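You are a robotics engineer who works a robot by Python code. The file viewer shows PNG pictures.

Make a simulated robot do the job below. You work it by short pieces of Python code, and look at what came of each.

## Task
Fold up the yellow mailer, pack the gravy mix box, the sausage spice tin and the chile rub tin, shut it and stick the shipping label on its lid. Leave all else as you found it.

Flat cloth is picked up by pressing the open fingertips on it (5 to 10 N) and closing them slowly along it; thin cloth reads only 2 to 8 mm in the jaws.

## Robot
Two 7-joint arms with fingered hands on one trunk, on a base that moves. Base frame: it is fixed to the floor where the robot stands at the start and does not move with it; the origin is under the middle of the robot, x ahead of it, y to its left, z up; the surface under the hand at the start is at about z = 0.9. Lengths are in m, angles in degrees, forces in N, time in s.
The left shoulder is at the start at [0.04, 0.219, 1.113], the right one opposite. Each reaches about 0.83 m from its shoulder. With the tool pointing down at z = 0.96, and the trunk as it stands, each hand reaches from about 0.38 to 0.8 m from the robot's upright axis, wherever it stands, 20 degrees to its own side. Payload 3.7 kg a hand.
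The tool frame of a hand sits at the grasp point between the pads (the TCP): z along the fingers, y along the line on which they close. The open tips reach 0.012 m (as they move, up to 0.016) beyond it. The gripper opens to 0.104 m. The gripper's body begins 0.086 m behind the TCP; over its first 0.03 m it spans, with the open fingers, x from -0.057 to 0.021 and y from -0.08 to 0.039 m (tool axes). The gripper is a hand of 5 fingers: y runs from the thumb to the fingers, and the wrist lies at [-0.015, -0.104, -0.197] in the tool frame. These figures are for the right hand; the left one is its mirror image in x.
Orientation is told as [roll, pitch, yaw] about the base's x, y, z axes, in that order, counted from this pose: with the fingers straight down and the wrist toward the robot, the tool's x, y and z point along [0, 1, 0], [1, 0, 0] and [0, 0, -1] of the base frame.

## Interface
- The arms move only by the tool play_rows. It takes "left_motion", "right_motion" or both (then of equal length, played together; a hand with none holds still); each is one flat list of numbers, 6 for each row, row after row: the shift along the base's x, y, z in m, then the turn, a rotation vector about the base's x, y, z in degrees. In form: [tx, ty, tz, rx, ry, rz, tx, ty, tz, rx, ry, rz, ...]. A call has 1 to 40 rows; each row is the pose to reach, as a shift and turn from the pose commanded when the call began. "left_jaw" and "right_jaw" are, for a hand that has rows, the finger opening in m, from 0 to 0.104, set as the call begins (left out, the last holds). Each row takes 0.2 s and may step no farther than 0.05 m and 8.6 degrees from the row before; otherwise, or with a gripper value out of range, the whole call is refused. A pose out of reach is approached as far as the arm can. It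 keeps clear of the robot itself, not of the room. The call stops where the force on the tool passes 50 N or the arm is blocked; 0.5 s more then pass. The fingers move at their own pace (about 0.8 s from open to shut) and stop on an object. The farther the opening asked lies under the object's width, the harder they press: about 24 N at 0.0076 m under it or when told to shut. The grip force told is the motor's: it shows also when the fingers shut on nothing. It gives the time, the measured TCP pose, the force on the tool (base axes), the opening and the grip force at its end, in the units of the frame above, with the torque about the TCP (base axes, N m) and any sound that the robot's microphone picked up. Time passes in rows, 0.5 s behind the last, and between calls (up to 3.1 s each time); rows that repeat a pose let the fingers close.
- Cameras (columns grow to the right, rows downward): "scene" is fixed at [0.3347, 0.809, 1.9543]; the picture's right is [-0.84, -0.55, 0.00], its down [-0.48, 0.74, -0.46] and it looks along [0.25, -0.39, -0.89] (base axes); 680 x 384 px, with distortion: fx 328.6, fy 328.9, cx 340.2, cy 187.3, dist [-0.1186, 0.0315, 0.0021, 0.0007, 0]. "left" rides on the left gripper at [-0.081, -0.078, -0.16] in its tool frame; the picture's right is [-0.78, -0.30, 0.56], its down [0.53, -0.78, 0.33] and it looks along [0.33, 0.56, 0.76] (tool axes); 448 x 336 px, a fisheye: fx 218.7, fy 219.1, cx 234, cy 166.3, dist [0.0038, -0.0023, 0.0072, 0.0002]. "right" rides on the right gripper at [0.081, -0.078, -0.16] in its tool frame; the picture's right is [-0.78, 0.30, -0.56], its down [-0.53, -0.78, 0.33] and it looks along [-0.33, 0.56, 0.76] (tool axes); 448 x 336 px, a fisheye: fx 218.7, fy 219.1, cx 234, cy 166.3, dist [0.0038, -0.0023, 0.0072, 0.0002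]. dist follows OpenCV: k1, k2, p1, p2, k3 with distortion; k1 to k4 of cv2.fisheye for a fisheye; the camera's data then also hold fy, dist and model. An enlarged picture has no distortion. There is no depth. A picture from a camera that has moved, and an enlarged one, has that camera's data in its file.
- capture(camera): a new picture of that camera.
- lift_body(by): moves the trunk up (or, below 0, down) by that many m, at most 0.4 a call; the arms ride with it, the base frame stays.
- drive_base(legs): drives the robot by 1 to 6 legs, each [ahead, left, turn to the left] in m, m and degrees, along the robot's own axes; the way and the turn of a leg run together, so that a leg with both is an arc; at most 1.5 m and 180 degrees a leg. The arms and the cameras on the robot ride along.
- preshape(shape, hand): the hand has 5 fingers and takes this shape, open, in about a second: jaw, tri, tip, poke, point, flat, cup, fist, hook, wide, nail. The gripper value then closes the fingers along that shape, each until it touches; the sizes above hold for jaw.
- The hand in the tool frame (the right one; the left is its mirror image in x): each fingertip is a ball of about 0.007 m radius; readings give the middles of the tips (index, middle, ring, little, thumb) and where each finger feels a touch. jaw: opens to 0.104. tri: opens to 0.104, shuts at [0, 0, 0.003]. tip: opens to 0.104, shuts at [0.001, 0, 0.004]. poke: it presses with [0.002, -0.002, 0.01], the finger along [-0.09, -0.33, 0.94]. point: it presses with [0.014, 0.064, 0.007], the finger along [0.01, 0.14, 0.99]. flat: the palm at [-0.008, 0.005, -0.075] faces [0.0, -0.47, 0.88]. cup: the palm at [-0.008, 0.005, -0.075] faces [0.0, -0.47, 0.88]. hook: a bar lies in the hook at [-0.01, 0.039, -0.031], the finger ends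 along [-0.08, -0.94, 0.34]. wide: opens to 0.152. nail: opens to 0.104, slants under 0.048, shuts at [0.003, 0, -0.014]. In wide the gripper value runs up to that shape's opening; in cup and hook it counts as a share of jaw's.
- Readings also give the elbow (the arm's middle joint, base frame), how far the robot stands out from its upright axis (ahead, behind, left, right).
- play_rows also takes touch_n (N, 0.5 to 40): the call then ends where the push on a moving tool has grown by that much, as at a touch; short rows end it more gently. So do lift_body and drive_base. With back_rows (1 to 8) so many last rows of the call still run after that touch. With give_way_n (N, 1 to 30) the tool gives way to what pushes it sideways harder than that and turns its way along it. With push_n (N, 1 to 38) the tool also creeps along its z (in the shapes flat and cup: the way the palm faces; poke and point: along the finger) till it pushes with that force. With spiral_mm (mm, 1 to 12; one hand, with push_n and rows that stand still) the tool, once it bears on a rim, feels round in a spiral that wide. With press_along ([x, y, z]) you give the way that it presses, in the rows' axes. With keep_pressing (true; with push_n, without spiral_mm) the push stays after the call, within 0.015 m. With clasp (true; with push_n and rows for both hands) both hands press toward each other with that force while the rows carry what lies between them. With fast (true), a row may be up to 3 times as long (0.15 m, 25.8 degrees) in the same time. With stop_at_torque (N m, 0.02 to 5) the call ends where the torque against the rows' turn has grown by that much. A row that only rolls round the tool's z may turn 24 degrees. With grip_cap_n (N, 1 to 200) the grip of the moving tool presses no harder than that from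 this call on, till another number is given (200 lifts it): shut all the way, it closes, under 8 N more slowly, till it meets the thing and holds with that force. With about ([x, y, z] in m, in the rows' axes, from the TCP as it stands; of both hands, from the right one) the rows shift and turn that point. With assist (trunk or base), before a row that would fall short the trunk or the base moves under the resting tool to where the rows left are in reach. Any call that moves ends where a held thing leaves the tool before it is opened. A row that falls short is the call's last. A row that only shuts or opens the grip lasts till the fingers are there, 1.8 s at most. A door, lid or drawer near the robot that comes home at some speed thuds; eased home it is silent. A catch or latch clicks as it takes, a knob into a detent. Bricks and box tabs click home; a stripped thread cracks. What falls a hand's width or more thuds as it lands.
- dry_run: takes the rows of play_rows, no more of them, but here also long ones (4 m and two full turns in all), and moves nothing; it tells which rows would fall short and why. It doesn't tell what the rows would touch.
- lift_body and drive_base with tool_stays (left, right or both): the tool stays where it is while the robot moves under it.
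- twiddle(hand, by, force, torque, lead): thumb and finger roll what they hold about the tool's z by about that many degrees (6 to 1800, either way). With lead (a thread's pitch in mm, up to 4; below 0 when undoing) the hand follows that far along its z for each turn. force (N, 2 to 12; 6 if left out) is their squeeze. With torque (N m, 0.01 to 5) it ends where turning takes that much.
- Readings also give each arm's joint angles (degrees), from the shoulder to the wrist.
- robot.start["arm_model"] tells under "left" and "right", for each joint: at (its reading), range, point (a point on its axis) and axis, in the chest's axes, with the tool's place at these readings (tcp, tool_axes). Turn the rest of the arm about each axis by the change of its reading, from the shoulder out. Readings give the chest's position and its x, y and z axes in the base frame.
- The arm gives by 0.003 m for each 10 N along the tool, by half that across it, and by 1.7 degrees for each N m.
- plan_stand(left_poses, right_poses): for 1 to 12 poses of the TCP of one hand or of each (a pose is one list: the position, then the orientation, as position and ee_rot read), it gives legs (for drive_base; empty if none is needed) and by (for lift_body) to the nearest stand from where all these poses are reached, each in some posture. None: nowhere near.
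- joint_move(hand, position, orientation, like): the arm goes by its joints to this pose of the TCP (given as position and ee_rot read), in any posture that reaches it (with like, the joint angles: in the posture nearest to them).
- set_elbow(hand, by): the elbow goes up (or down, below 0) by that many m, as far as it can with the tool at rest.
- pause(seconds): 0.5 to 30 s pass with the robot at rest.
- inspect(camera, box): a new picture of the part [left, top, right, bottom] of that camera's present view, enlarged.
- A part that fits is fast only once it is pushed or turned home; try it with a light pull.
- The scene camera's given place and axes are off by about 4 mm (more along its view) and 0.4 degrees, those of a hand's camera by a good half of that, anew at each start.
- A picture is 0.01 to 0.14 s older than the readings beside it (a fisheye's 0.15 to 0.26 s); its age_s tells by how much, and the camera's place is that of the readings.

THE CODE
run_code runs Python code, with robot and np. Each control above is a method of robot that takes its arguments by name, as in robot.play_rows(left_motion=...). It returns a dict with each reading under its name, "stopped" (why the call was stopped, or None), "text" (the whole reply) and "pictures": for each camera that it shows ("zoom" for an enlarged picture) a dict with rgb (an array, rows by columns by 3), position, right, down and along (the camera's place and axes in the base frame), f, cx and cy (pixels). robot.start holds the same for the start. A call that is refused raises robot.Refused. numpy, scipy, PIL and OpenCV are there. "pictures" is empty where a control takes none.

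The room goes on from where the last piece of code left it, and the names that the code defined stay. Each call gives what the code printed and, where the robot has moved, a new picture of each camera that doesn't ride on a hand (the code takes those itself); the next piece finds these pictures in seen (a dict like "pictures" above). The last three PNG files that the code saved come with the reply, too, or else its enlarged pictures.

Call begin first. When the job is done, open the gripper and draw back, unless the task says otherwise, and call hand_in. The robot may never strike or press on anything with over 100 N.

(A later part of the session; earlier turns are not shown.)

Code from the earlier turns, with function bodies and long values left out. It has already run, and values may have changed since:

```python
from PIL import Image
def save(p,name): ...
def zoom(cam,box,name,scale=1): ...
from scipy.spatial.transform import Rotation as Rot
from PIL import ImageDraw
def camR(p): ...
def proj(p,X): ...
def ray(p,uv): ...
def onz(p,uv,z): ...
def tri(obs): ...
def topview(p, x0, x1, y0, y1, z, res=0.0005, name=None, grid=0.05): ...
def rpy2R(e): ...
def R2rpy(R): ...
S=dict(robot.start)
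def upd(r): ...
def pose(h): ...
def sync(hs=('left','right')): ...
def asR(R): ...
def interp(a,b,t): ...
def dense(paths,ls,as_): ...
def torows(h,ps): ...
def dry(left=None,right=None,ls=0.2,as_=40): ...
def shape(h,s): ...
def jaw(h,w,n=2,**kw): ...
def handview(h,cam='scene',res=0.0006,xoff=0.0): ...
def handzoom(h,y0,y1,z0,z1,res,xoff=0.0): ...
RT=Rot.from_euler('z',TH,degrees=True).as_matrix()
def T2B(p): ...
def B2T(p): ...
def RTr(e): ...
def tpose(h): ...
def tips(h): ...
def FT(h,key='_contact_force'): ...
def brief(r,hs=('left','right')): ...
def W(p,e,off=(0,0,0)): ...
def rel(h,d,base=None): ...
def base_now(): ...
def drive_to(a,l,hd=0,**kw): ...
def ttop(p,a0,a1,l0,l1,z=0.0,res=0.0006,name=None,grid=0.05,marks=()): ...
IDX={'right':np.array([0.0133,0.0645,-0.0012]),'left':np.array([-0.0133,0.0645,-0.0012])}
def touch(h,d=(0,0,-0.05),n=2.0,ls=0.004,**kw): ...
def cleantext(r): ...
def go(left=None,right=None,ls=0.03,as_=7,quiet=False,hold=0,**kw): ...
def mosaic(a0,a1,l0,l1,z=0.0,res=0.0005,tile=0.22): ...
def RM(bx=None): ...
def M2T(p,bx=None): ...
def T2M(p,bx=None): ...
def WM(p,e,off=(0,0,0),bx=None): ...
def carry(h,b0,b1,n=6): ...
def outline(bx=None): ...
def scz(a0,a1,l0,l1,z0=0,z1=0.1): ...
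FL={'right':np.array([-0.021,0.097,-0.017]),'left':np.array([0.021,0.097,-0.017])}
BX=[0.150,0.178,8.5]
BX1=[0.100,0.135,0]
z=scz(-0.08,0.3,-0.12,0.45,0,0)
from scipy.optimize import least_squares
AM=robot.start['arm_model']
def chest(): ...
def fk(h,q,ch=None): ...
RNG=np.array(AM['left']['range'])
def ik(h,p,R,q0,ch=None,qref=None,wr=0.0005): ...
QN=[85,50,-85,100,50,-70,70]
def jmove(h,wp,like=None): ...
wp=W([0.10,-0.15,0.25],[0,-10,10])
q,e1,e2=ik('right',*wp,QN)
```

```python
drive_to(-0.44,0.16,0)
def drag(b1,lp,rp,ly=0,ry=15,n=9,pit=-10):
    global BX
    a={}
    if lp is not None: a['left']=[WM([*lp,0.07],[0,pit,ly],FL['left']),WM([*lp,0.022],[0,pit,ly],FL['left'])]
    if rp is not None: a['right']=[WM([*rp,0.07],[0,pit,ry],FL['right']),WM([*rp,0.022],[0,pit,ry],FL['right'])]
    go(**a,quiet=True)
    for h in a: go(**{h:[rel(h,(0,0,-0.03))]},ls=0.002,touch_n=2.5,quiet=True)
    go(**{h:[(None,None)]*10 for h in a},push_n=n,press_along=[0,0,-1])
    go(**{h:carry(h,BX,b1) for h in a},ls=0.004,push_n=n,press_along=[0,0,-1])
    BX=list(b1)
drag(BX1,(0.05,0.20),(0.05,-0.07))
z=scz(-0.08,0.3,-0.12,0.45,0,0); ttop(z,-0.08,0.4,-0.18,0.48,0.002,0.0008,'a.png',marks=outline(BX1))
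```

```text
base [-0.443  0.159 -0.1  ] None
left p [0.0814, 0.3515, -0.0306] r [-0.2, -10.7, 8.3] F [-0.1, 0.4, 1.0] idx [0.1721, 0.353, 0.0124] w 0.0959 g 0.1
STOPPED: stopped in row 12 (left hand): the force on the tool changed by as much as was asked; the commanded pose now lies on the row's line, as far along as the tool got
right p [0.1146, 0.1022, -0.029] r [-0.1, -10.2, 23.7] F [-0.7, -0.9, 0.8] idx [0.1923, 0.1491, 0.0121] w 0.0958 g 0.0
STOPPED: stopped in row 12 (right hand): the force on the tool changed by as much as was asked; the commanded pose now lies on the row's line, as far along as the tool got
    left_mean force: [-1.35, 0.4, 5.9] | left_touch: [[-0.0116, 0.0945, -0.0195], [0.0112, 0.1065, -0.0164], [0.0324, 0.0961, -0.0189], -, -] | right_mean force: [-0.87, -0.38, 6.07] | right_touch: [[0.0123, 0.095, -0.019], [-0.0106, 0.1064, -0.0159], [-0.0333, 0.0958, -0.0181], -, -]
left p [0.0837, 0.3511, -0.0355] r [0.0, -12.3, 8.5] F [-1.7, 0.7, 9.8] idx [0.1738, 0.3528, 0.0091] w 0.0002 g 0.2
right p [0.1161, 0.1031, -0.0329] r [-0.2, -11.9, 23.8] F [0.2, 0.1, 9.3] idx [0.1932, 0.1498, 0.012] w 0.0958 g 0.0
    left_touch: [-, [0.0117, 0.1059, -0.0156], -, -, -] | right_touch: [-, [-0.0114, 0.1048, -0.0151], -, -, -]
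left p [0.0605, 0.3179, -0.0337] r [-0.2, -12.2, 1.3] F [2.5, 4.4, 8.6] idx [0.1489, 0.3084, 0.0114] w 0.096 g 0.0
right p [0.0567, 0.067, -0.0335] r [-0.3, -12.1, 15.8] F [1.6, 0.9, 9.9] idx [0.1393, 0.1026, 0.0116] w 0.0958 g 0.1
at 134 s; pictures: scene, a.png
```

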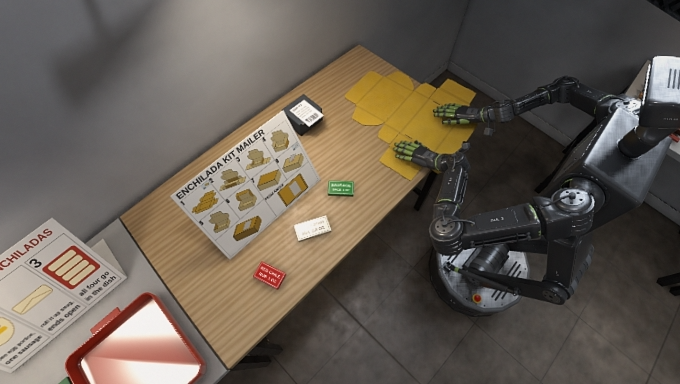

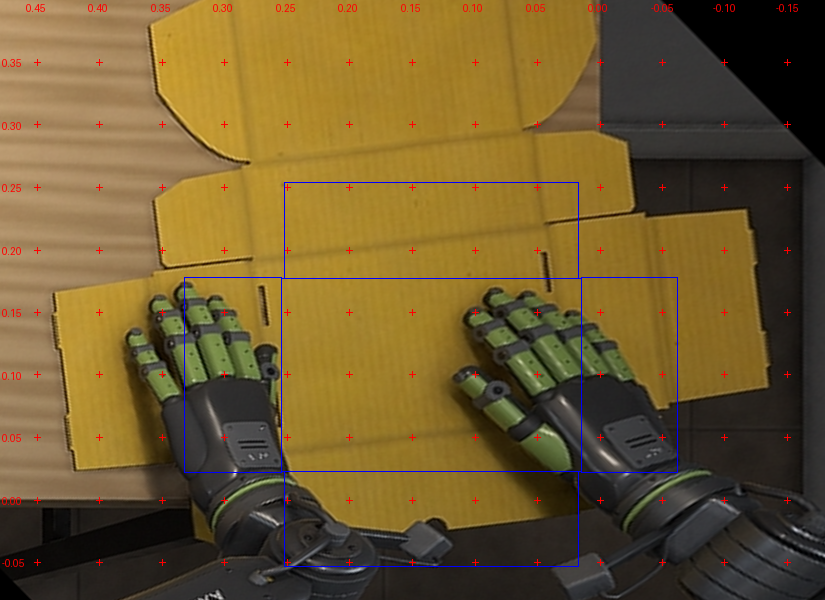

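```python
go(right=[rel('right',(0.0,0,0.06)),W([0.2,-0.09,0.10],[0,0,10],FL['right'])],quiet=True)
shape('right','point')
go(left=[(None,None)]*6,push_n=6,press_along=[0,0,-1],keep_pressing=True,quiet=True)
go(right=[W([0.255,-0.095,0.05],[0,20,10],IDX['right']),W([0.255,-0.095,-0.003],[0,20,10],IDX['right'])])
go(right=[W([0.184,-0.095,-0.003],[0,20,10],IDX['right'])],ls=0.005)
brief(S,['left'])
z=scz(-0.08,0.3,-0.12,0.45,0,0); ttop(z,-0.08,0.4,-0.18,0.48,0.002,0.0008,'a.png',marks=outline([0.103,0.155,0]))
```

```text
OFF right 0.0083 2.5
    left_touch: [-, [0.0103, 0.1053, -0.015], -, -, -]
    left_still pressing with: 6 | left_touch: [-, [0.0114, 0.1057, -0.0147], -, -, -]
right p [0.197, -0.12, 0.0186] r [-0.1, 19.9, 10.0] F [0.2, 0.1, 0.5] idx [0.2527, -0.0961, -0.0027] w 0.0 g 0.1
    left_still pressing with: 6 | left_touch: [[-0.0118, 0.0953, -0.0183], [0.0117, 0.1064, -0.0144], -, -, -] | right_touch: [[0.0148, 0.0563, -0.0015], -, -, -, -]
right p [0.1267, -0.1204, 0.0176] r [-0.1, 19.9, 10.0] F [0.5, 0.3, -0.7] idx [0.1824, -0.0965, -0.0037] w 0.0 g 0.1
left p [0.0592, 0.3138, -0.033] r [-0.1, -11.8, -0.2] F [-0.8, -0.1, 6.7] idx [0.1479, 0.3014, 0.0099] w 0.0002 g 0.0
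at 145 s; pictures: scene, a.png
```

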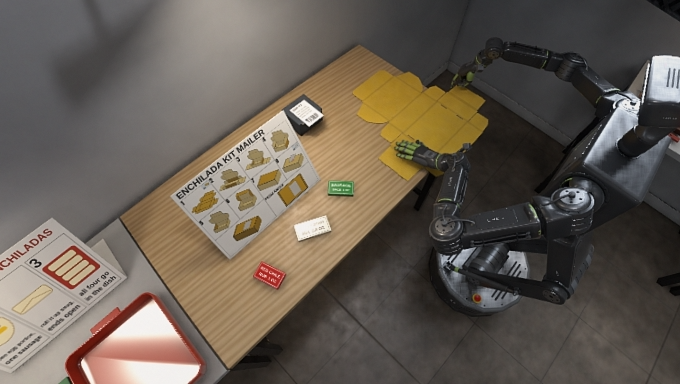

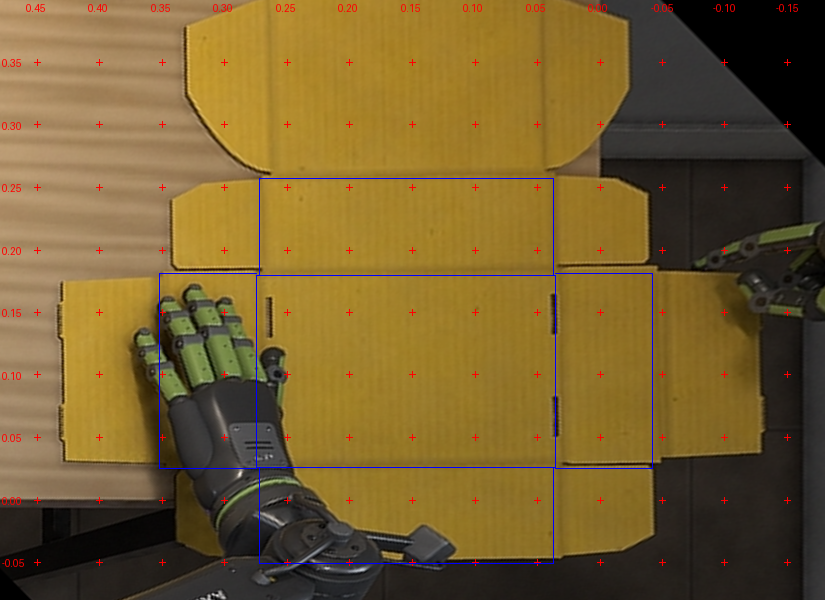

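```python
def tipB(h,i): 
    p,R=pose(h); return p+R@np.array(S[h+'_fingertips'][i])
def tipcheck(h,ids,cam='scene',half=0.035,corr=None):
    X=np.mean([tipB(h,i) for i in ids],0)
    sc0=robot.start['pictures']['scene']; uv=proj(sc0,X)[0]
    p=robot.inspect(camera='scene',box=[int(uv[0]-30),int(uv[1]-20),int(uv[0]+30),int(uv[1]+20)])['pictures']['zoom']
    if corr: p=corr(p)
    c=proj(p,X)[0]; dist=(X-p['position'])@p['along']; k=p['f']/dist; hw=int(half*k); s=480/(2*hw)
    x0,y0=int(c[0]-hw),int(c[1]-hw)
    im=Image.fromarray(p['rgb'].astype(np.uint8)).crop((x0,y0,x0+2*hw,y0+2*hw)).resize((480,480),Image.BICUBIC)
    im=Image.fromarray(np.clip(255*(np.array(im)/255.)**0.7,0,255).astype(np.uint8)); d=ImageDraw.Draw(im)
    for i in ids:
        q=(proj(p,tipB(h,i))[0]-[x0,y0]+0.5)*s; r=0.007*k*s; d.ellipse([q[0]-r,q[1]-r,q[0]+r,q[1]+r],outline=(255,0,0))
    print('mm/px',1000/(k*s)); return np.array(im),p,(x0,y0,s)
go(right=[rel('right',(0.02,0,0)),W([0.25,0.03,0.05],[0,20,10],IDX['right'])][:1]+[rel('right',(0.02,0,0.06)),W([0.33,0.06,0.05],[0,0,0],IDX['right']),W([0.33,0.06,0.02],[0,0,0],IDX['right'])],quiet=True)
r=upd(robot.pause(seconds=0.6))
A=tipcheck('left',[0,1,2]); B=tipcheck('right',[0]); XA=[tipB('left',i) for i in(0,1,2)]; XB=tipB('right',0)
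go(right=[W([0.33,0.06,0.1],[0,0,0],IDX['right']),W([0.2,0.05,0.16],[0,-20,0],IDX['right'])],quiet=True);r=upd(robot.pause(seconds=0.6))
C=tipcheck('right',[0]); XC=tipB('right',0)
Image.fromarray(np.hstack([A[0],B[0],C[0]])).save('a.png')
```

```text
mm/px 0.1445840877097033
mm/px 0.14462845931855778
mm/px 0.14553370825235315
at 152 s; pictures: scene, a.png
```

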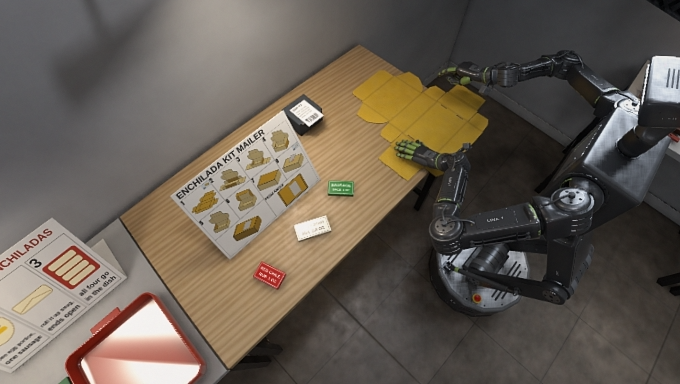

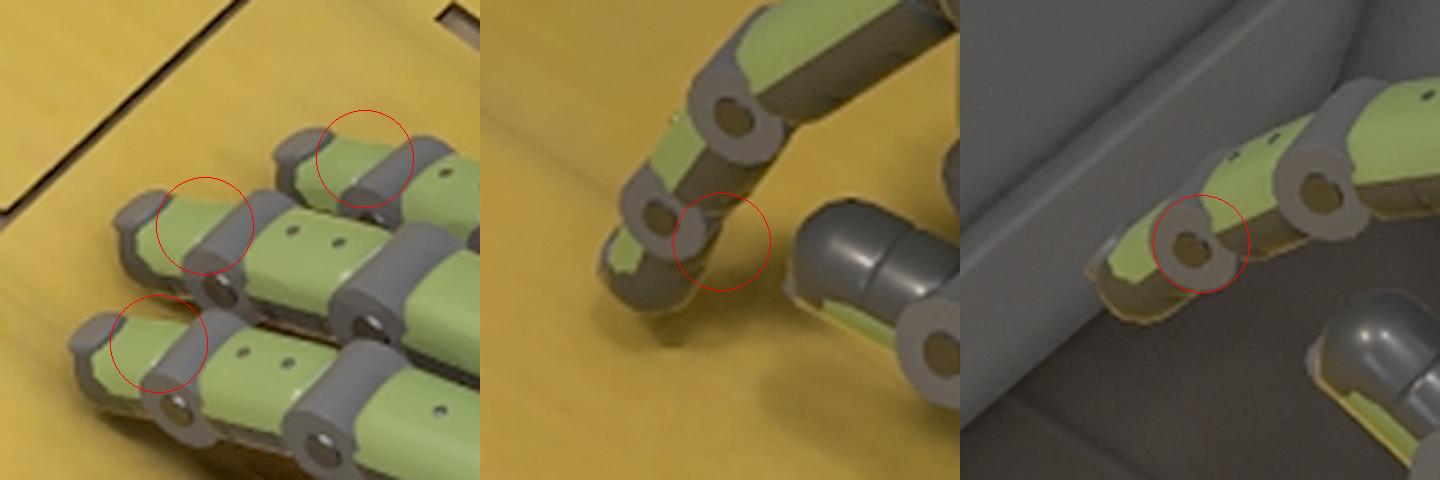

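```python
obs=[(A,XA[1],(-40,22)),(B,XB,(-68,24)),(C,XC,(-60,33))]
d_obs=[];d_true=[]
for (im,p,(x0,y0,s)),X,dv in obs:
    uv=proj(p,X)[0]+np.array(dv)/s; d_obs.append(ray(p,[uv])[0]); t=X-p['position']; d_true.append(t/np.linalg.norm(t))
w=[2,1,1]; rv=sum(wi*np.cross(a,b) for wi,a,b in zip(w,d_obs,d_true))/sum(w); RC=Rot.from_rotvec(rv).as_matrix(); print(np.degrees(rv))
def corr(p):
    q=dict(p)
    for k in('right','down','along'): q[k]=RC@p[k]
    return q
SC0=corr(robot.start['pictures']['scene'])
def scz(a0,a1,l0,l1,z0=0,z1=0.1):
    X=T2B([[a,l,z] for a in(a0,a1) for l in(l0,l1) for z in(z0,z1)])
    uv=proj(SC0,X)
    box=[int(max(0,uv[:,0].min())),int(max(0,uv[:,1].min())),int(min(680,uv[:,0].max()+1)),int(min(384,uv[:,1].max()+1))]
    return corr(robot.inspect(camera='scene',box=box)['pictures']['zoom'])
go(left=[rel('left',(0,0,0.06)),W([0.0,0.58,0.15],[0,0,0])],right=[(None,None),W([0.05,-0.2,0.2],[0,0,0])],quiet=True)
z=scz(-0.08,0.3,-0.12,0.45,0,0); ttop(z,-0.08,0.32,-0.16,0.46,0.002,0.0006,'a.png',marks=outline([0.100,0.145,0.7]))
```

```text
[-0.2543518   0.12290906 -0.17218407]
at 156 s; pictures: scene, a.png
```

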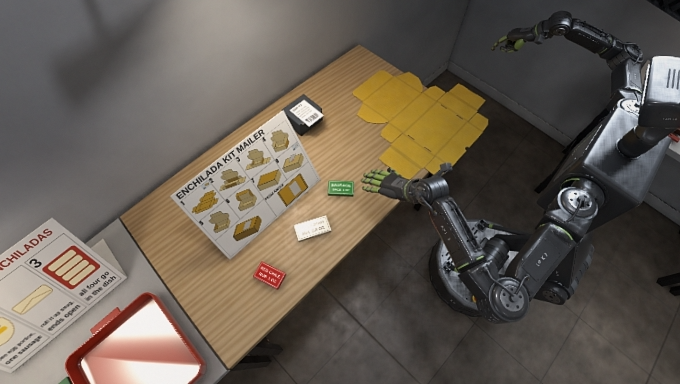

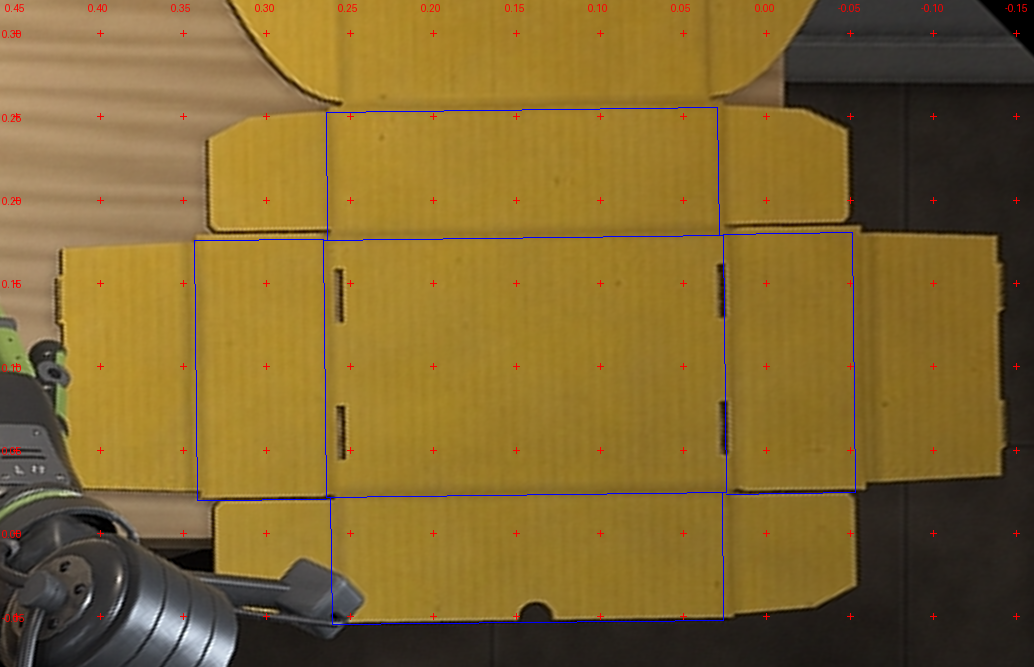

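```python
BX=[0.1015,0.141,0.8]
drive_to(-0.49,0.14,0)
shape('left','jaw'); sync()
HD=0.077; HW=0.1198
def frontpt(phi,r=0.055,v=-0.03,off=0.008):
    c,s=np.cos(np.radians(phi)),np.sin(np.radians(phi))
    return [-HD-r*c-off*s,v,0.001+r*s-off*c]
def fw(phi,**k): return WM(frontpt(phi,**k),[0,np.interp(phi,[0,30,90,130],[-62,-55,-30,-20]),40],IDX['right'])
pre=[WM([-0.20,-0.10,0.05],[0,-50,40],IDX['right']),WM([-0.18,-0.06,-0.02],[0,-62,40],IDX['right']),WM([-0.132,-0.03,-0.02],[0,-62,40],IDX['right'])]
dry(left=[WM([0.03,0.045,0.08],[0,0,-60]),WM([0.03,0.045,0.013],[0,0,-60])])
dry(right=pre+[fw(p) for p in range(0,131,15)])
```

```text
base [-0.489  0.138  0.   ] None
every row is in reach
left fingertips at the last pose, as now bent (base frame): [[0.506, -0.123, 0.911], [0.522, -0.118, 0.909], [0.539, -0.115, 0.914], [0.552, -0.103, 0.931], [0.469, -0.013, 0.911]]
every row is in reach
right fingertips at the last pose, as now bent (base frame): [[0.391, -0.123, 0.95], [0.328, -0.185, 0.976], [0.331, -0.201, 0.979], [0.335, -0.212, 0.984], [0.355, -0.138, 0.963]]
at 158 s; pictures: scene
```

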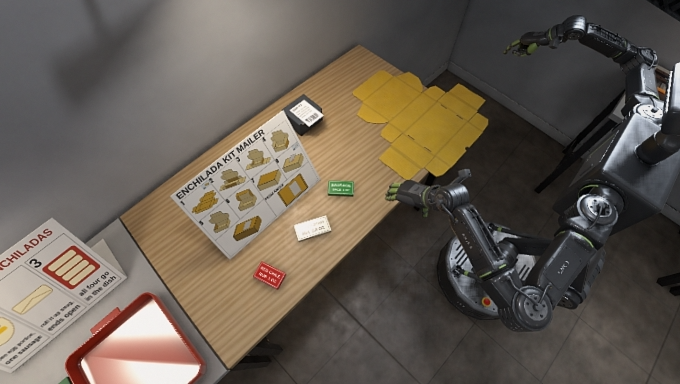

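```python
def holdbase(h,u,v,yaw,n=12,pit=0,z0=0.10):
    go(**{h:[WM([u,v,z0],[0,pit,yaw]),WM([u,v,0.024],[0,pit,yaw])]},quiet=True)
    r=robot.play_rows(**{h+'_motion':torows(h,dense({h:[rel(h,(0,0,-0.022))]},0.002,7)[h])},touch_n=2.5); upd(r); sync([h])
    go(**{h:[(None,None)]*8},push_n=n,press_along=[0,0,-1],keep_pressing=True)
holdbase('left',0.025,0.04,-75)
go(right=pre)
zz=scz(-0.15,0.3,-0.1,0.4,0,0.1); save(zz,'a.png')
save(robot.capture(camera='right')['pictures']['right'],'b.png')
```

```text
left_mean force: [-1.05, 2.36, 9.67] | left_still pressing with: 12 | left_touch: [-, [0.0096, 0.0614, 0.012], -, -, [-0.0002, -0.0593, 0.0081]] | right_mean force: [0.14, -0.1, 0.0]
left p [0.1263, 0.181, 0.0134] r [0.2, -1.6, -74.3] F [-2.2, 3.9, 12.6] idx [0.1365, 0.1229, 0.0133] w 0.0972 g 0.0
    left_still pressing with: 12 | left_touch: [-, [0.0087, 0.0627, 0.0113], -, -, [0.0003, -0.0603, 0.0075]]
right p [-0.0456, 0.0818, -0.0781] r [-0.2, -61.9, 41.1] F [0.2, 0.2, -0.7] idx [-0.0324, 0.1104, -0.0228] w 0.0957 g 0.1
at 172 s; pictures: scene, a.png, b.png
```

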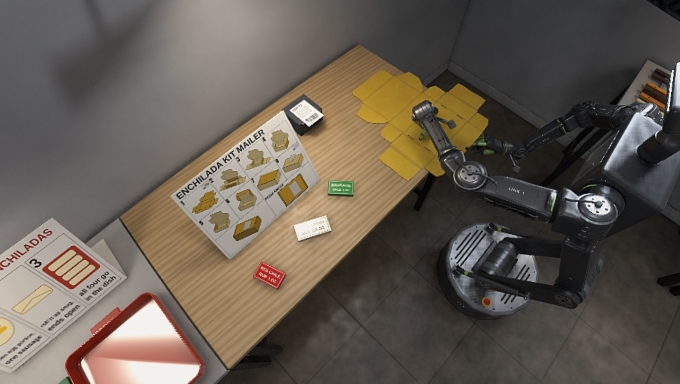

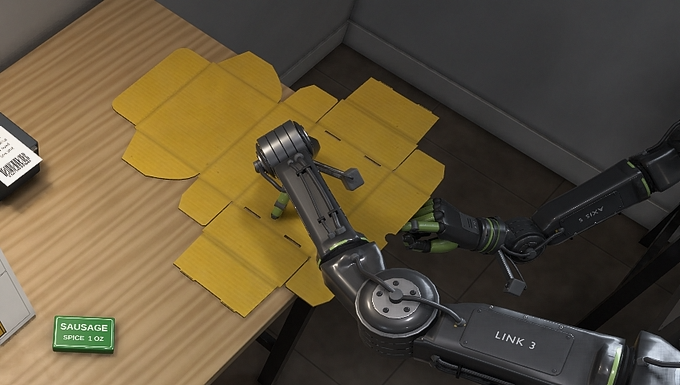

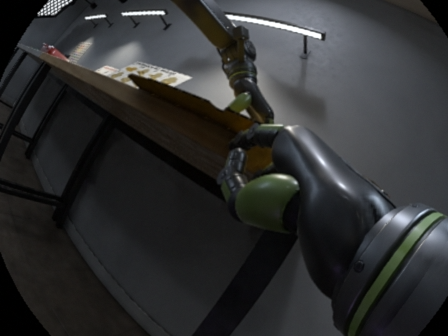

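```python
def mF(h): return np.round(np.array(S[h+'_mean force'])@RT,2).tolist()
for seg in ([0,10,20],[32,45],[60,75,90]):
    go(right=[fw(p) for p in seg],ls=0.006,as_=4,hold=4,quiet=True)
    print(seg[-1],mF('right'),mF('left'),S.get('right_touch'),T2M(tips('right')[0]).round(4))
save(scz(-0.15,0.3,-0.1,0.4,0,0.1),'a.png')
save(robot.capture(camera='right')['pictures']['right'],'b.png')
save(robot.capture(camera='left')['pictures']['left'],'c.png')
```

```text
20 [-0.34, -0.23, -2.85] [-2.13, 2.04, 13.12] [[0.0106, 0.0642, -0.0309], None, None, None, None] [-0.1321 -0.0285  0.0103]
45 [-3.16, -0.66, -3.11] [1.92, 0.24, 11.84] [[0.0121, 0.0638, -0.0255], None, None, None, None] [-0.1241 -0.0289  0.031 ]
90 [-5.77, -2.23, -3.32] [4.24, 0.14, 11.5] [[0.0096, 0.0687, 0.0051], None, None, None, None] [-0.09   -0.0302  0.0518]
at 181 s; pictures: scene, a.png, b.png, c.png
```

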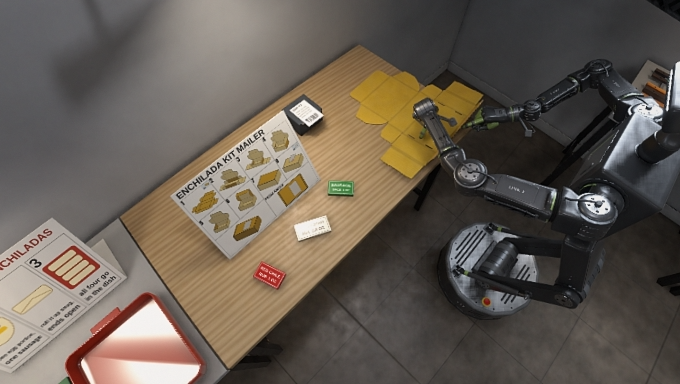

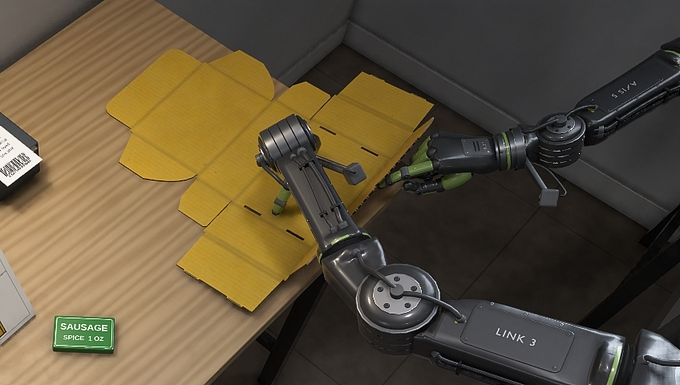

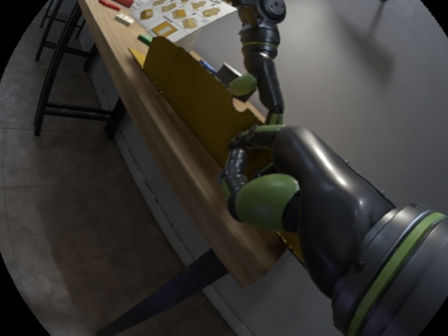

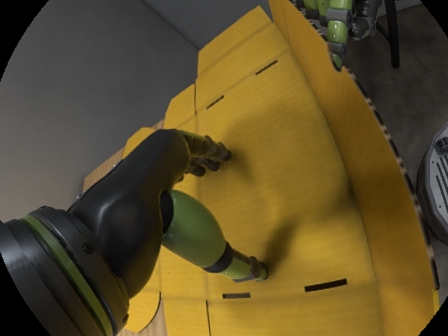

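```python
ANG=dict(F=0,B=0,L=0,T=0,DL=0,DR=0,eFL=0,eFR=0,eBL=0,eBR=0,SL=0,SR=0,R1L=0,R1R=0,R2L=0,R2R=0)
def hinge(pt,ax,a):
    R=Rot.from_rotvec(np.array(ax,float)*np.radians(a)).as_matrix(); M=np.eye(4); M[:3,:3]=R; pt=np.array(pt,float); M[:3,3]=pt-R@pt; return M
ZM=0.0012
def frames(A):
    T={'base':np.eye(4)}
    T['F']=hinge([-HD,0,0],[0,1,0],A['F']); T['B']=hinge([HD,0,0],[0,-1,0],A['B'])
    T['L']=T['B']@hinge([0.154,0,0],[0,-1,0],A['L']); T['T']=T['L']@hinge([0.305,0,0],[0,-1,0],A['T'])
    for s,n in((1,'L'),(-1,'R')):
        T['D'+n]=T['L']@hinge([0,s*0.1098,0],[s,0,0],A['D'+n])
        T['eF'+n]=T['F']@hinge([0,s*0.1175,0],[s,0,0],A['eF'+n]); T['eB'+n]=T['B']@hinge([0,s*0.1175,0],[s,0,0],A['eB'+n])
        T['S'+n]=hinge([0,s*HW,0],[s,0,0],A['S'+n]); T['R1'+n]=T['S'+n]@hinge([0,s*0.1973,0],[s,0,0],A['R1'+n]); T['R2'+n]=T['R1'+n]@hinge([0,s*0.2043,0],[s,0,0],A['R2'+n])
    return T
POLY={'base':[(-HD,-HW),(-HD,HW),(HD,HW),(HD,-HW)],'F':[(-HD,-.1175),(-.1535,-.1175),(-.1535,-.01),(-.1435,0),(-.1535,.01),(-.1535,.1175),(-HD,.1175)],
 'B':[(HD,-.1175),(.154,-.1175),(.154,.1175),(HD,.1175)],'L':[(.154,-.1098),(.305,-.1098),(.305,.1098),(.154,.1098)],
 'T':[(.305,-.1045),(.357,-.1045),(.369,-.099),(.3745,-.087),(.3745,.087),(.369,.099),(.357,.1045),(.305,.1045)]}
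for s,n in((1,'L'),(-1,'R')):
    for k,P in {'D':[(.156,.1098),(.160,.128),(.175,.147),(.195,.162),(.219,.1768),(.2735,.1768),(.2965,.1098)],
      'eB':[(.080,.1175),(.080,.186),(.085,.1902),(.136,.1902),(.148,.166),(.151,.1175)],'eF':[(-.080,.1175),(-.080,.186),(-.085,.1902),(-.136,.1902),(-.148,.166),(-.151,.1175)],
      'S':[(-.078,HW),(-.078,.1973),(.078,.1973),(.078,HW)],'R1':[(-.074,.1973),(-.074,.2043),(.074,.2043),(.074,.1973)],'R2':[(-.074,.2043),(-.071,.2783),(.071,.2783),(.074,.2043)]}.items():
        POLY[k+n]=[(u,s*v) for u,v in P]
def mpt(panel,u,v,w=0,A=None):
    T=frames(ANG if A is None else A)[panel]; return (T@np.array([u,v,w,1.]))[:3]+[0,0,ZM]
def mB(panel,u,v,w=0,A=None,bx=None): return T2B(M2T(mpt(panel,u,v,w,A),bx))
def overlay(p,name=None,scale=1.5,A=None,bx=None,only=None,gamma=0.8):
    im=np.clip(255*(p['rgb']/255.)**gamma,0,255).astype(np.uint8)
    im=Image.fromarray(im); im=im.resize((int(im.width*scale),int(im.height*scale)),Image.BICUBIC); d=ImageDraw.Draw(im)
    T=frames(ANG if A is None else A)
    for k,P in POLY.items():
        if only is not None and k not in only: continue
        P=np.array(P+[P[0]]); Q=np.vstack([np.linspace(P[i],P[i+1],6) for i in range(len(P)-1)])
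        X=T2B(M2T((np.c_[Q,np.zeros(len(Q)),np.ones(len(Q))]@T[k].T)[:,:3]+[0,0,ZM],bx))
        if ((X-p['position'])@p['along']).min()<0.01: continue
        uv=(proj(p,X)+0.5)*scale; d.line([tuple(q) for q in uv],fill=(0,60,255),width=1)
    if name: im.save(name)
    return im
def fit(obs,free,scale=1.5):
    "obs: (picture,panel,u,v,(col,row) in the scaled picture)"
    x0=[BX['alt'.index(k)] if k in('a','l','t') else ANG[k] for k in free]
    def un(x):
        b=list(BX);A=dict(ANG)
        for k,v in zip(free,x):
            if k in('a','l','t'): b['alt'.index(k)]=v
            else: A[k]=v
        return b,A
    def f(x):
        b,A=un(x); o=[]
        for p,pn,u,v,uv in obs:
            X=mB(pn,u,v,0,A,b); dist=np.linalg.norm(X-p['position'])
            o+=list((proj(p,X)[0]-(np.array(uv)/scale-0.5))*dist/p['f']*1000)
        return np.array(o)
    s=least_squares(f,x0,x_scale=[0.001 if k in('a','l') else 1 for k in free]); b,A=un(s.x)
    BX[:]=[float(v) for v in b]; ANG.update({k:float(v) for k,v in A.items()})
    print(dict(zip(free,np.round(s.x,4).tolist())),'res mm',np.round(s.fun,1).tolist())
def cap(h): return robot.capture(camera=h)['pictures'][h]
ANG['F']=80
ps=scz(-0.05,0.3,-0.05,0.35,0,0.08); pl=cap('left')
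overlay(ps,'a.png',1.5); overlay(pl,'b.png',2)
```

```text
at 183 s; pictures: a.png, b.png
```

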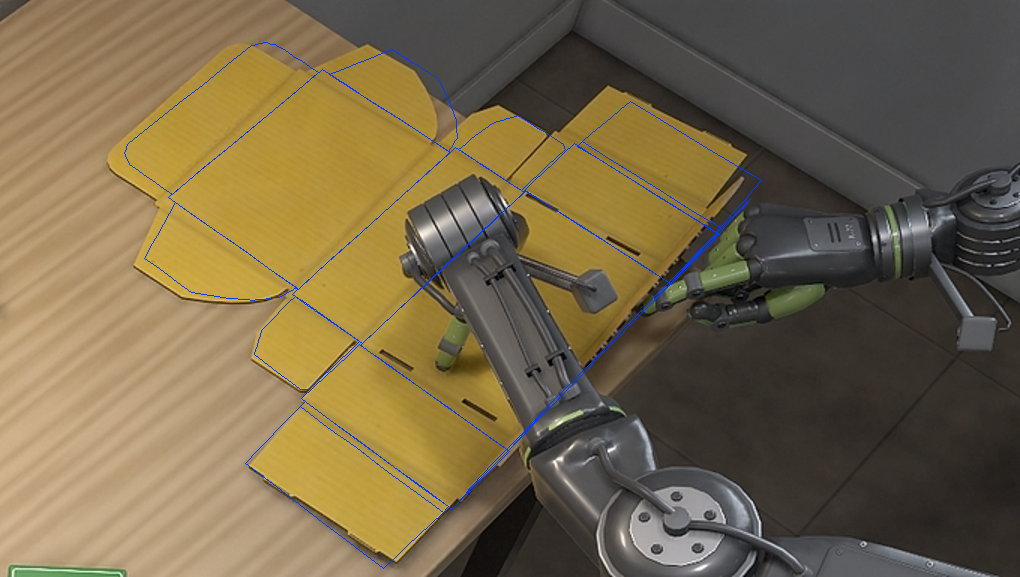

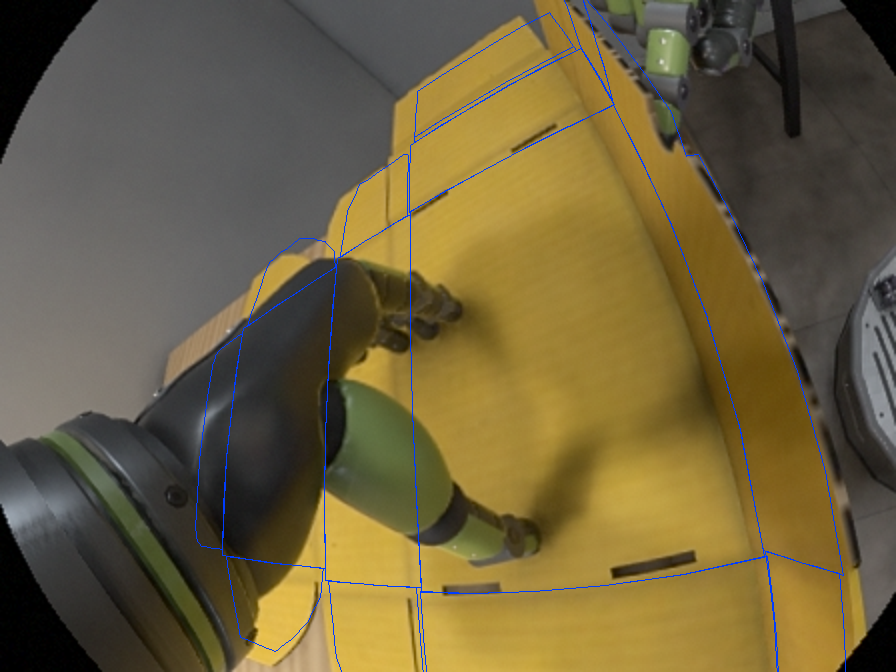

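```python
go(right=[rel('right',(-0.015,0,-0.006)),rel('right',(-0.07,-0.02,0.0))],ls=0.008,hold=3)
ps=scz(-0.05,0.3,-0.05,0.35,0,0.08); pl=cap('left')
BX[:]=[0.107,0.139,4.2]; ANG['F']=40
overlay(ps,'a.png',1.5); overlay(pl,'b.png',2)
```

```text
left_mean force: [1.39, 0.81, 11.74] | left_still pressing with: 12 | left_touch: [-, [0.0084, 0.0614, 0.0109], -, -, [-0.0036, -0.0606, 0.0087]] | right_mean force: [0.21, 0.05, -0.09]
right p [-0.0872, 0.0421, 0.0224] r [-0.1, -30.2, 40.8] F [0.0, 0.3, -0.3] idx [-0.0554, 0.0865, 0.0535] w 0.0961 g 0.0
at 189 s; pictures: scene, a.png, b.png
```

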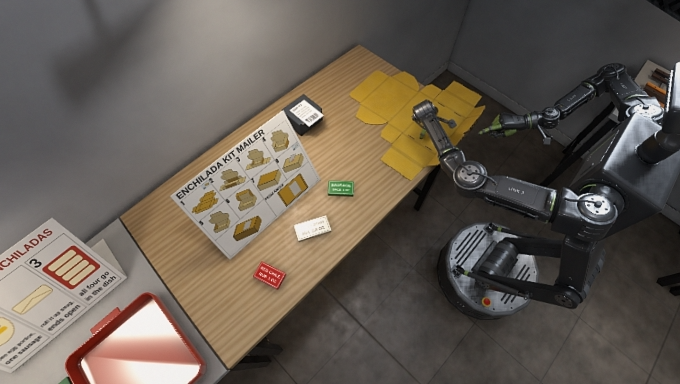

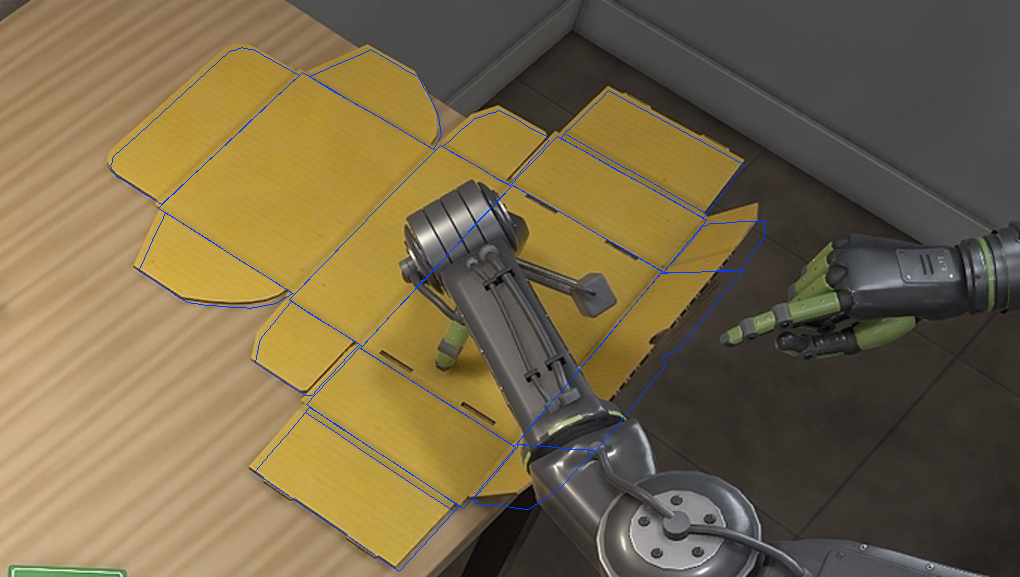

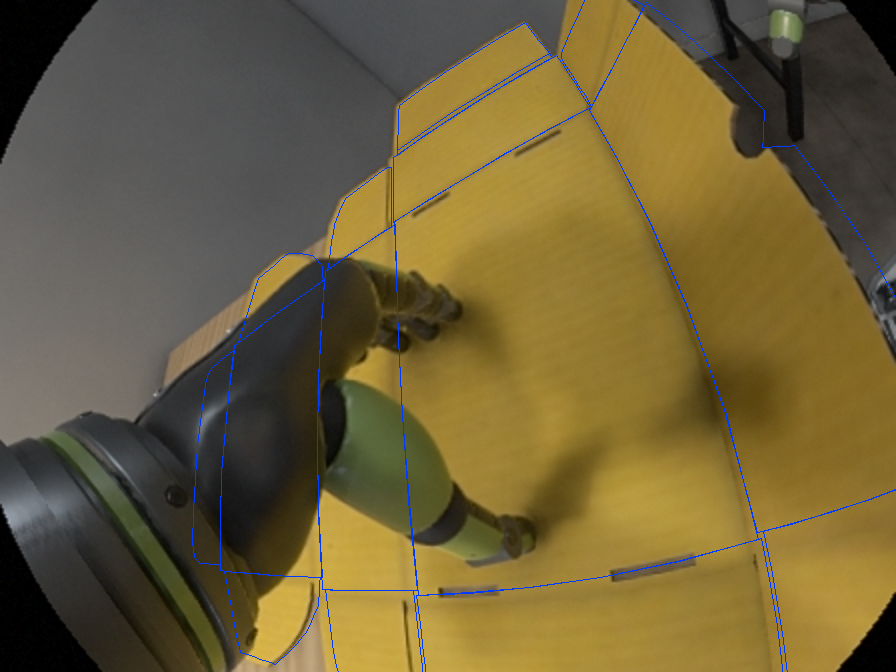

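```python
k=1.5/2
fit([(ps,'eFR',-.136,-.1902,(757,204)),(ps,'F',-.1435,0,(652,337)),(pl,'F',-.1435,0,(733*k,130*k)),
     (ps,'R2L',.071,.2783,(250,467)),(ps,'R2L',-.071,.2783,(396,567)),(ps,'R2R',.071,-.2783,(609,86)),(ps,'R2R',-.071,-.2783,(745,157)),(ps,'DL',.2735,.1768,(135,264)),(ps,'DR',.2735,-.1768,(367,45))],['a','l','t','F'])
print(T2M(tips('left')).round(3))
```

```text
{'a': 0.1117, 'l': 0.1355, 't': 4.1124, 'F': 51.2246} res mm [0.8, 0.5, 0.6, 1.6, -3.6, 2.9, 2.0, -0.9, 0.7, -1.8, -1.8, 0.5, -3.2, 3.1, 2.2, 0.9, 2.2, 0.2]
[[ 0.026 -0.016  0.013]
 [ 0.043 -0.013  0.01 ]
 [ 0.059 -0.011  0.014]
 [ 0.073 -0.002  0.033]
 [ 0.008  0.096  0.012]]
at 189 s; pictures: none, as the robot has not moved
```

```python
p0=corr(robot.start['pictures']['scene'])
pz=corr(robot.inspect(camera='scene',box=[520,20,680,180])['pictures']['zoom']); save(pz,'a.png')
for z in(0.7,0.8,0.9): print(z,B2T(onz(p0,[[646,60],[679,76],[627,97],[679,146]],z)).round(2).tolist())
print(B2T(onz(p0,[[447,68],[500,110]],0)).round(2))
```

```text
0.7 [[-0.47, -1.44, -0.2], [-0.67, -1.45, -0.2], [-0.49, -1.01, -0.2], [-0.83, -0.88, -0.2]]
0.8 [[-0.45, -1.25, -0.1], [-0.63, -1.26, -0.1], [-0.47, -0.85, -0.1], [-0.78, -0.73, -0.1]]
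0.9 [[-0.42, -1.05, 0.0], [-0.59, -1.06, 0.0], [-0.44, -0.69, 0.0], [-0.73, -0.58, 0.0]]
[[ 0.67 -1.2  -0.9 ]
 [ 0.09 -1.12 -0.9 ]]
at 191 s; pictures: a.png
```

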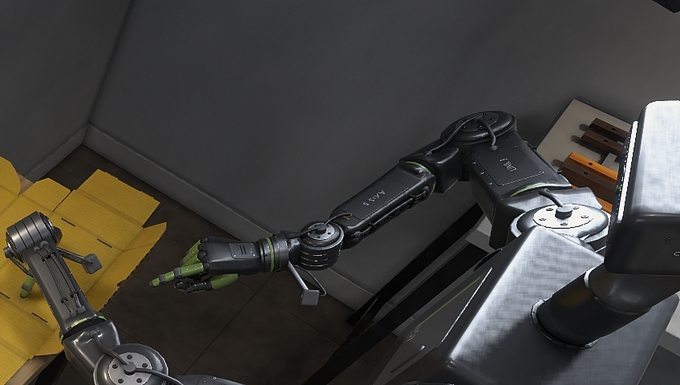

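```python
def about(bx,piv,dth):
    P=M2T([*piv,0],bx); b=[0,0,bx[2]+dth]; c=P-M2T([*piv,0],b); return [c[0],c[1],b[2]]
BX2=about(BX,(0.008,0.096),-19.5); print(BX2)
go(right=[W([-0.06,-0.10,0.12],[0,-10,20],IDX['right']),WM([0.10,-0.24,0.08],[0,20,10],IDX['right']),WM([0.10,-0.24,-0.003],[0,20,10],IDX['right']),WM([0.081,-0.24,-0.003],[0,20,10],IDX['right'])],quiet=True)
go(left=[(None,None)]*5,push_n=4,press_along=[0,0,-1],quiet=True)
sync(['left'])
steps=[about(BX,(0.008,0.096),t) for t in np.linspace(0,-19.5,7)[1:]]
L=[carry('left',BX,b,1)[0] for b in steps]; Rr=[W(M2T([0.080,-0.24,-0.003],b),[0,20,14],IDX['right']) for b in steps]
go(left=L,right=Rr,ls=0.006)
BX[:]=BX2
go(left=[rel('left',(0,0,0.12)),W([0.05,0.35,0.2],[0,0,-20])],right=[rel('right',(0.02,0,0.06)),W([0.05,-0.25,0.2],[0,0,0])],quiet=True)
ps=scz(-0.08,0.42,-0.1,0.35,0,0.03); overlay(ps,'a.png',1.5)
```

```text
[np.float64(0.07965447896081634), np.float64(0.14143257562678851), -15.387598916808706]
    left_touch: [-, [0.0092, 0.0634, 0.012], -, -, -] | right_touch: [[0.0165, 0.0576, -0.0054], -, -, -, -]
left p [0.1093, 0.1789, 0.0126] r [0.1, -0.9, -93.7] F [-0.2, 0.6, 4.7] idx [0.0996, 0.1207, 0.0118] w 0.1017 g 0.0
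right p [0.0348, -0.1392, 0.0175] r [-0.2, 19.7, 14.1] F [1.4, -0.6, -0.6] idx [0.0891, -0.1118, -0.0036] w 0.0004 g 0.0
at 209 s; pictures: scene, a.png
```

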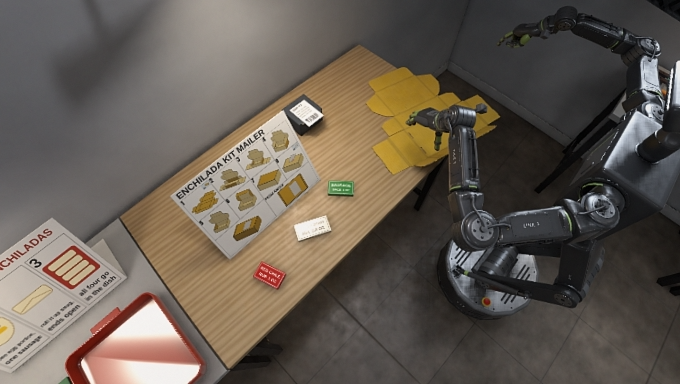

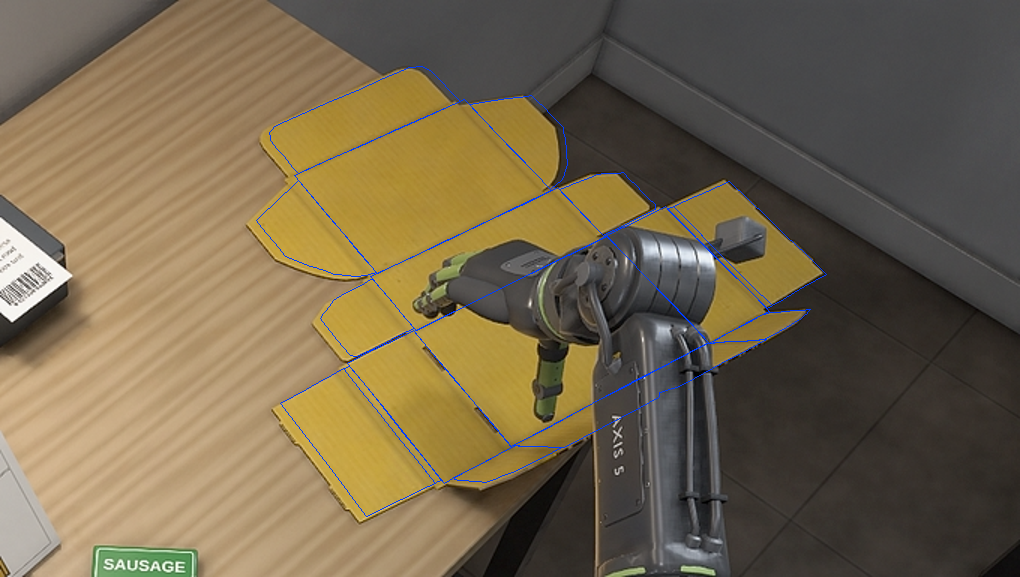

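```python
fit([(ps,'R2L',.071,.2783,(272,409)),(ps,'R2L',-.071,.2783,(360,521)),(ps,'R2R',.071,-.2783,(725,180)),(ps,'R2R',-.071,-.2783,(823,272)),(ps,'DL',.2735,.1768,(248,226)),(ps,'DR',.2735,-.1768,(524,95))],['a','l','t'])
go(left=[W([0.0,0.40,0.28],[0,0,-10])],right=[W([0.0,-0.15,0.28],[0,0,10])],quiet=True)
drive_to(-0.40,-0.2,0)
drive_to(-0.24,-0.27,30)
shape('left','flat'); sync()
def tuckpt(phi,r=0.052,v=-0.088,off=0.008):
    c,s=np.cos(np.radians(phi)),np.sin(np.radians(phi))
    return [0.305+r*c+off*s,v,0.001+r*s-off*c]
def tw(phi,**k): return WM(tuckpt(phi,**k),[0,np.interp(phi,[0,30,90],[-66,-58,-45]),np.interp(phi,[0,40,90],[85,88,100])],IDX['right'])
pre=[WM([0.33,-0.22,0.10],[0,-40,70],IDX['right']),WM([0.357,-0.15,-0.02],[0,-66,85],IDX['right']),WM([0.357,-0.088,-0.02],[0,-66,85],IDX['right'])]
print(M2T([0.357,-0.088,0]))
dry(left=[WM([0.255,-0.04,0.15],[0,-5,15],FL['left']),WM([0.255,-0.04,0.01],[0,-5,15],FL['left'])])
dry(right=pre+[tw(p) for p in range(0,101,20)])
q=S['right_joint angles']
for wp in pre+[tw(50),tw(100)]:
    q,e1,e2=ik('right',*wp,q); print(q,e1,e2,B2T(fk('right',q)[2][[3,5]]).round(2).tolist())
```

```text
{'a': 0.0822, 'l': 0.147, 't': -14.8727} res mm [3.4, -1.6, 2.4, -1.0, -2.7, 2.3, -3.8, 2.1, 1.4, -2.4, 0.0, 2.0]
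base [-0.401 -0.203  0.   ] None
base [-0.363 -0.215  0.   ] stopped in leg 1: the robot was blocked (the scanner: something stands in the base's way); the commanded pose is now the measured one
[ 0.40465015 -0.02969762  0.        ]
every row is in reach
left fingertips at the last pose, as now bent (base frame): [[0.636, -0.275, 0.912], [0.653, -0.256, 0.909], [0.648, -0.233, 0.914], [0.629, -0.208, 0.923], [0.59, -0.301, 0.934]]
right hand would fall short: row 4, 5, 6, 7, 8, 9, 10, 11 (row 4: the arm is stretched; short by 0.142 m and 25.0 degrees; no clear posture reaches the last pose from here; it does with the base 0.2 m ahead and 0.0 to the left and the trunk moved by -0.15; with assist the robot looks for a place from which the rows are in reach)
right fingertips at the last pose, as now bent (base frame): [[0.67, -0.309, 0.951], [0.668, -0.402, 0.941], [0.681, -0.411, 0.943], [0.691, -0.418, 0.946], [0.654, -0.348, 0.947]]
[  81.4   12.3 -120.7   43.9   45.7   28.5   53.5] 0.0 0.0 [[-0.02, -0.49, 0.27], [0.22, -0.38, 0.14]]
[  59.2   -7.7 -114.1    7.5   52.8   45.6   39.8] 0.1014 22.9 [[-0.06, -0.38, 0.17], [0.18, -0.32, 0.01]]
[  59.4  -12.3 -103.     7.5   43.7   38.9   37.5] 0.124 24.7 [[-0.06, -0.35, 0.17], [0.18, -0.27, 0.03]]
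[  66.   -11.6 -108.2    7.5   31.5   39.7   53.4] 0.0915 19.7 [[-0.05, -0.35, 0.2], [0.21, -0.28, 0.08]]
[  69.9  -11.7 -113.4    7.5   21.    45.9   64.5] 0.0745 18.3 [[-0.04, -0.35, 0.22], [0.23, -0.28, 0.11]]
at 219 s; pictures: scene
```

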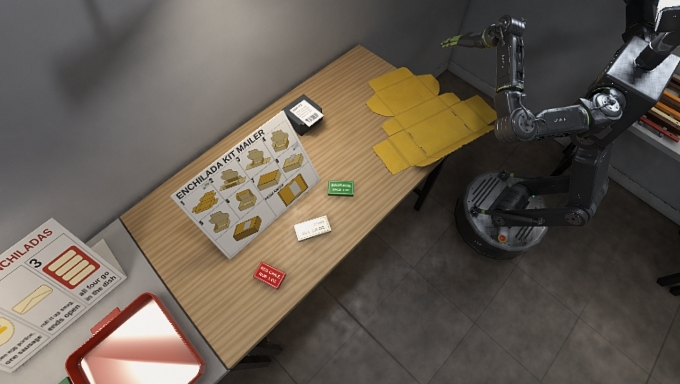

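```python
print(S['stands out'],base_now(),tpose('left'),tpose('right'))
pz=corr(robot.inspect(camera='scene',box=[380,60,640,280])['pictures']['zoom']); overlay(pz,'a.png',1.5)
Image.fromarray(np.hstack([cap('left')['rgb'],cap('right')['rgb']]).astype(np.uint8)).resize((1344,504)).save('b.png')
```

```text
[0.603, 0.289, 0.563, 0.569] (np.float64(-0.3633407828276715), np.float64(-0.21465180067769032), 0.0) (array([0.1233, 0.049 , 0.2771]), array([ -0.2,   0.6, -10.3])) (array([ 0.123 , -0.4985,  0.281 ]), array([-0. , -0.2,  9.8]))
at 219 s; pictures: a.png, b.png
```

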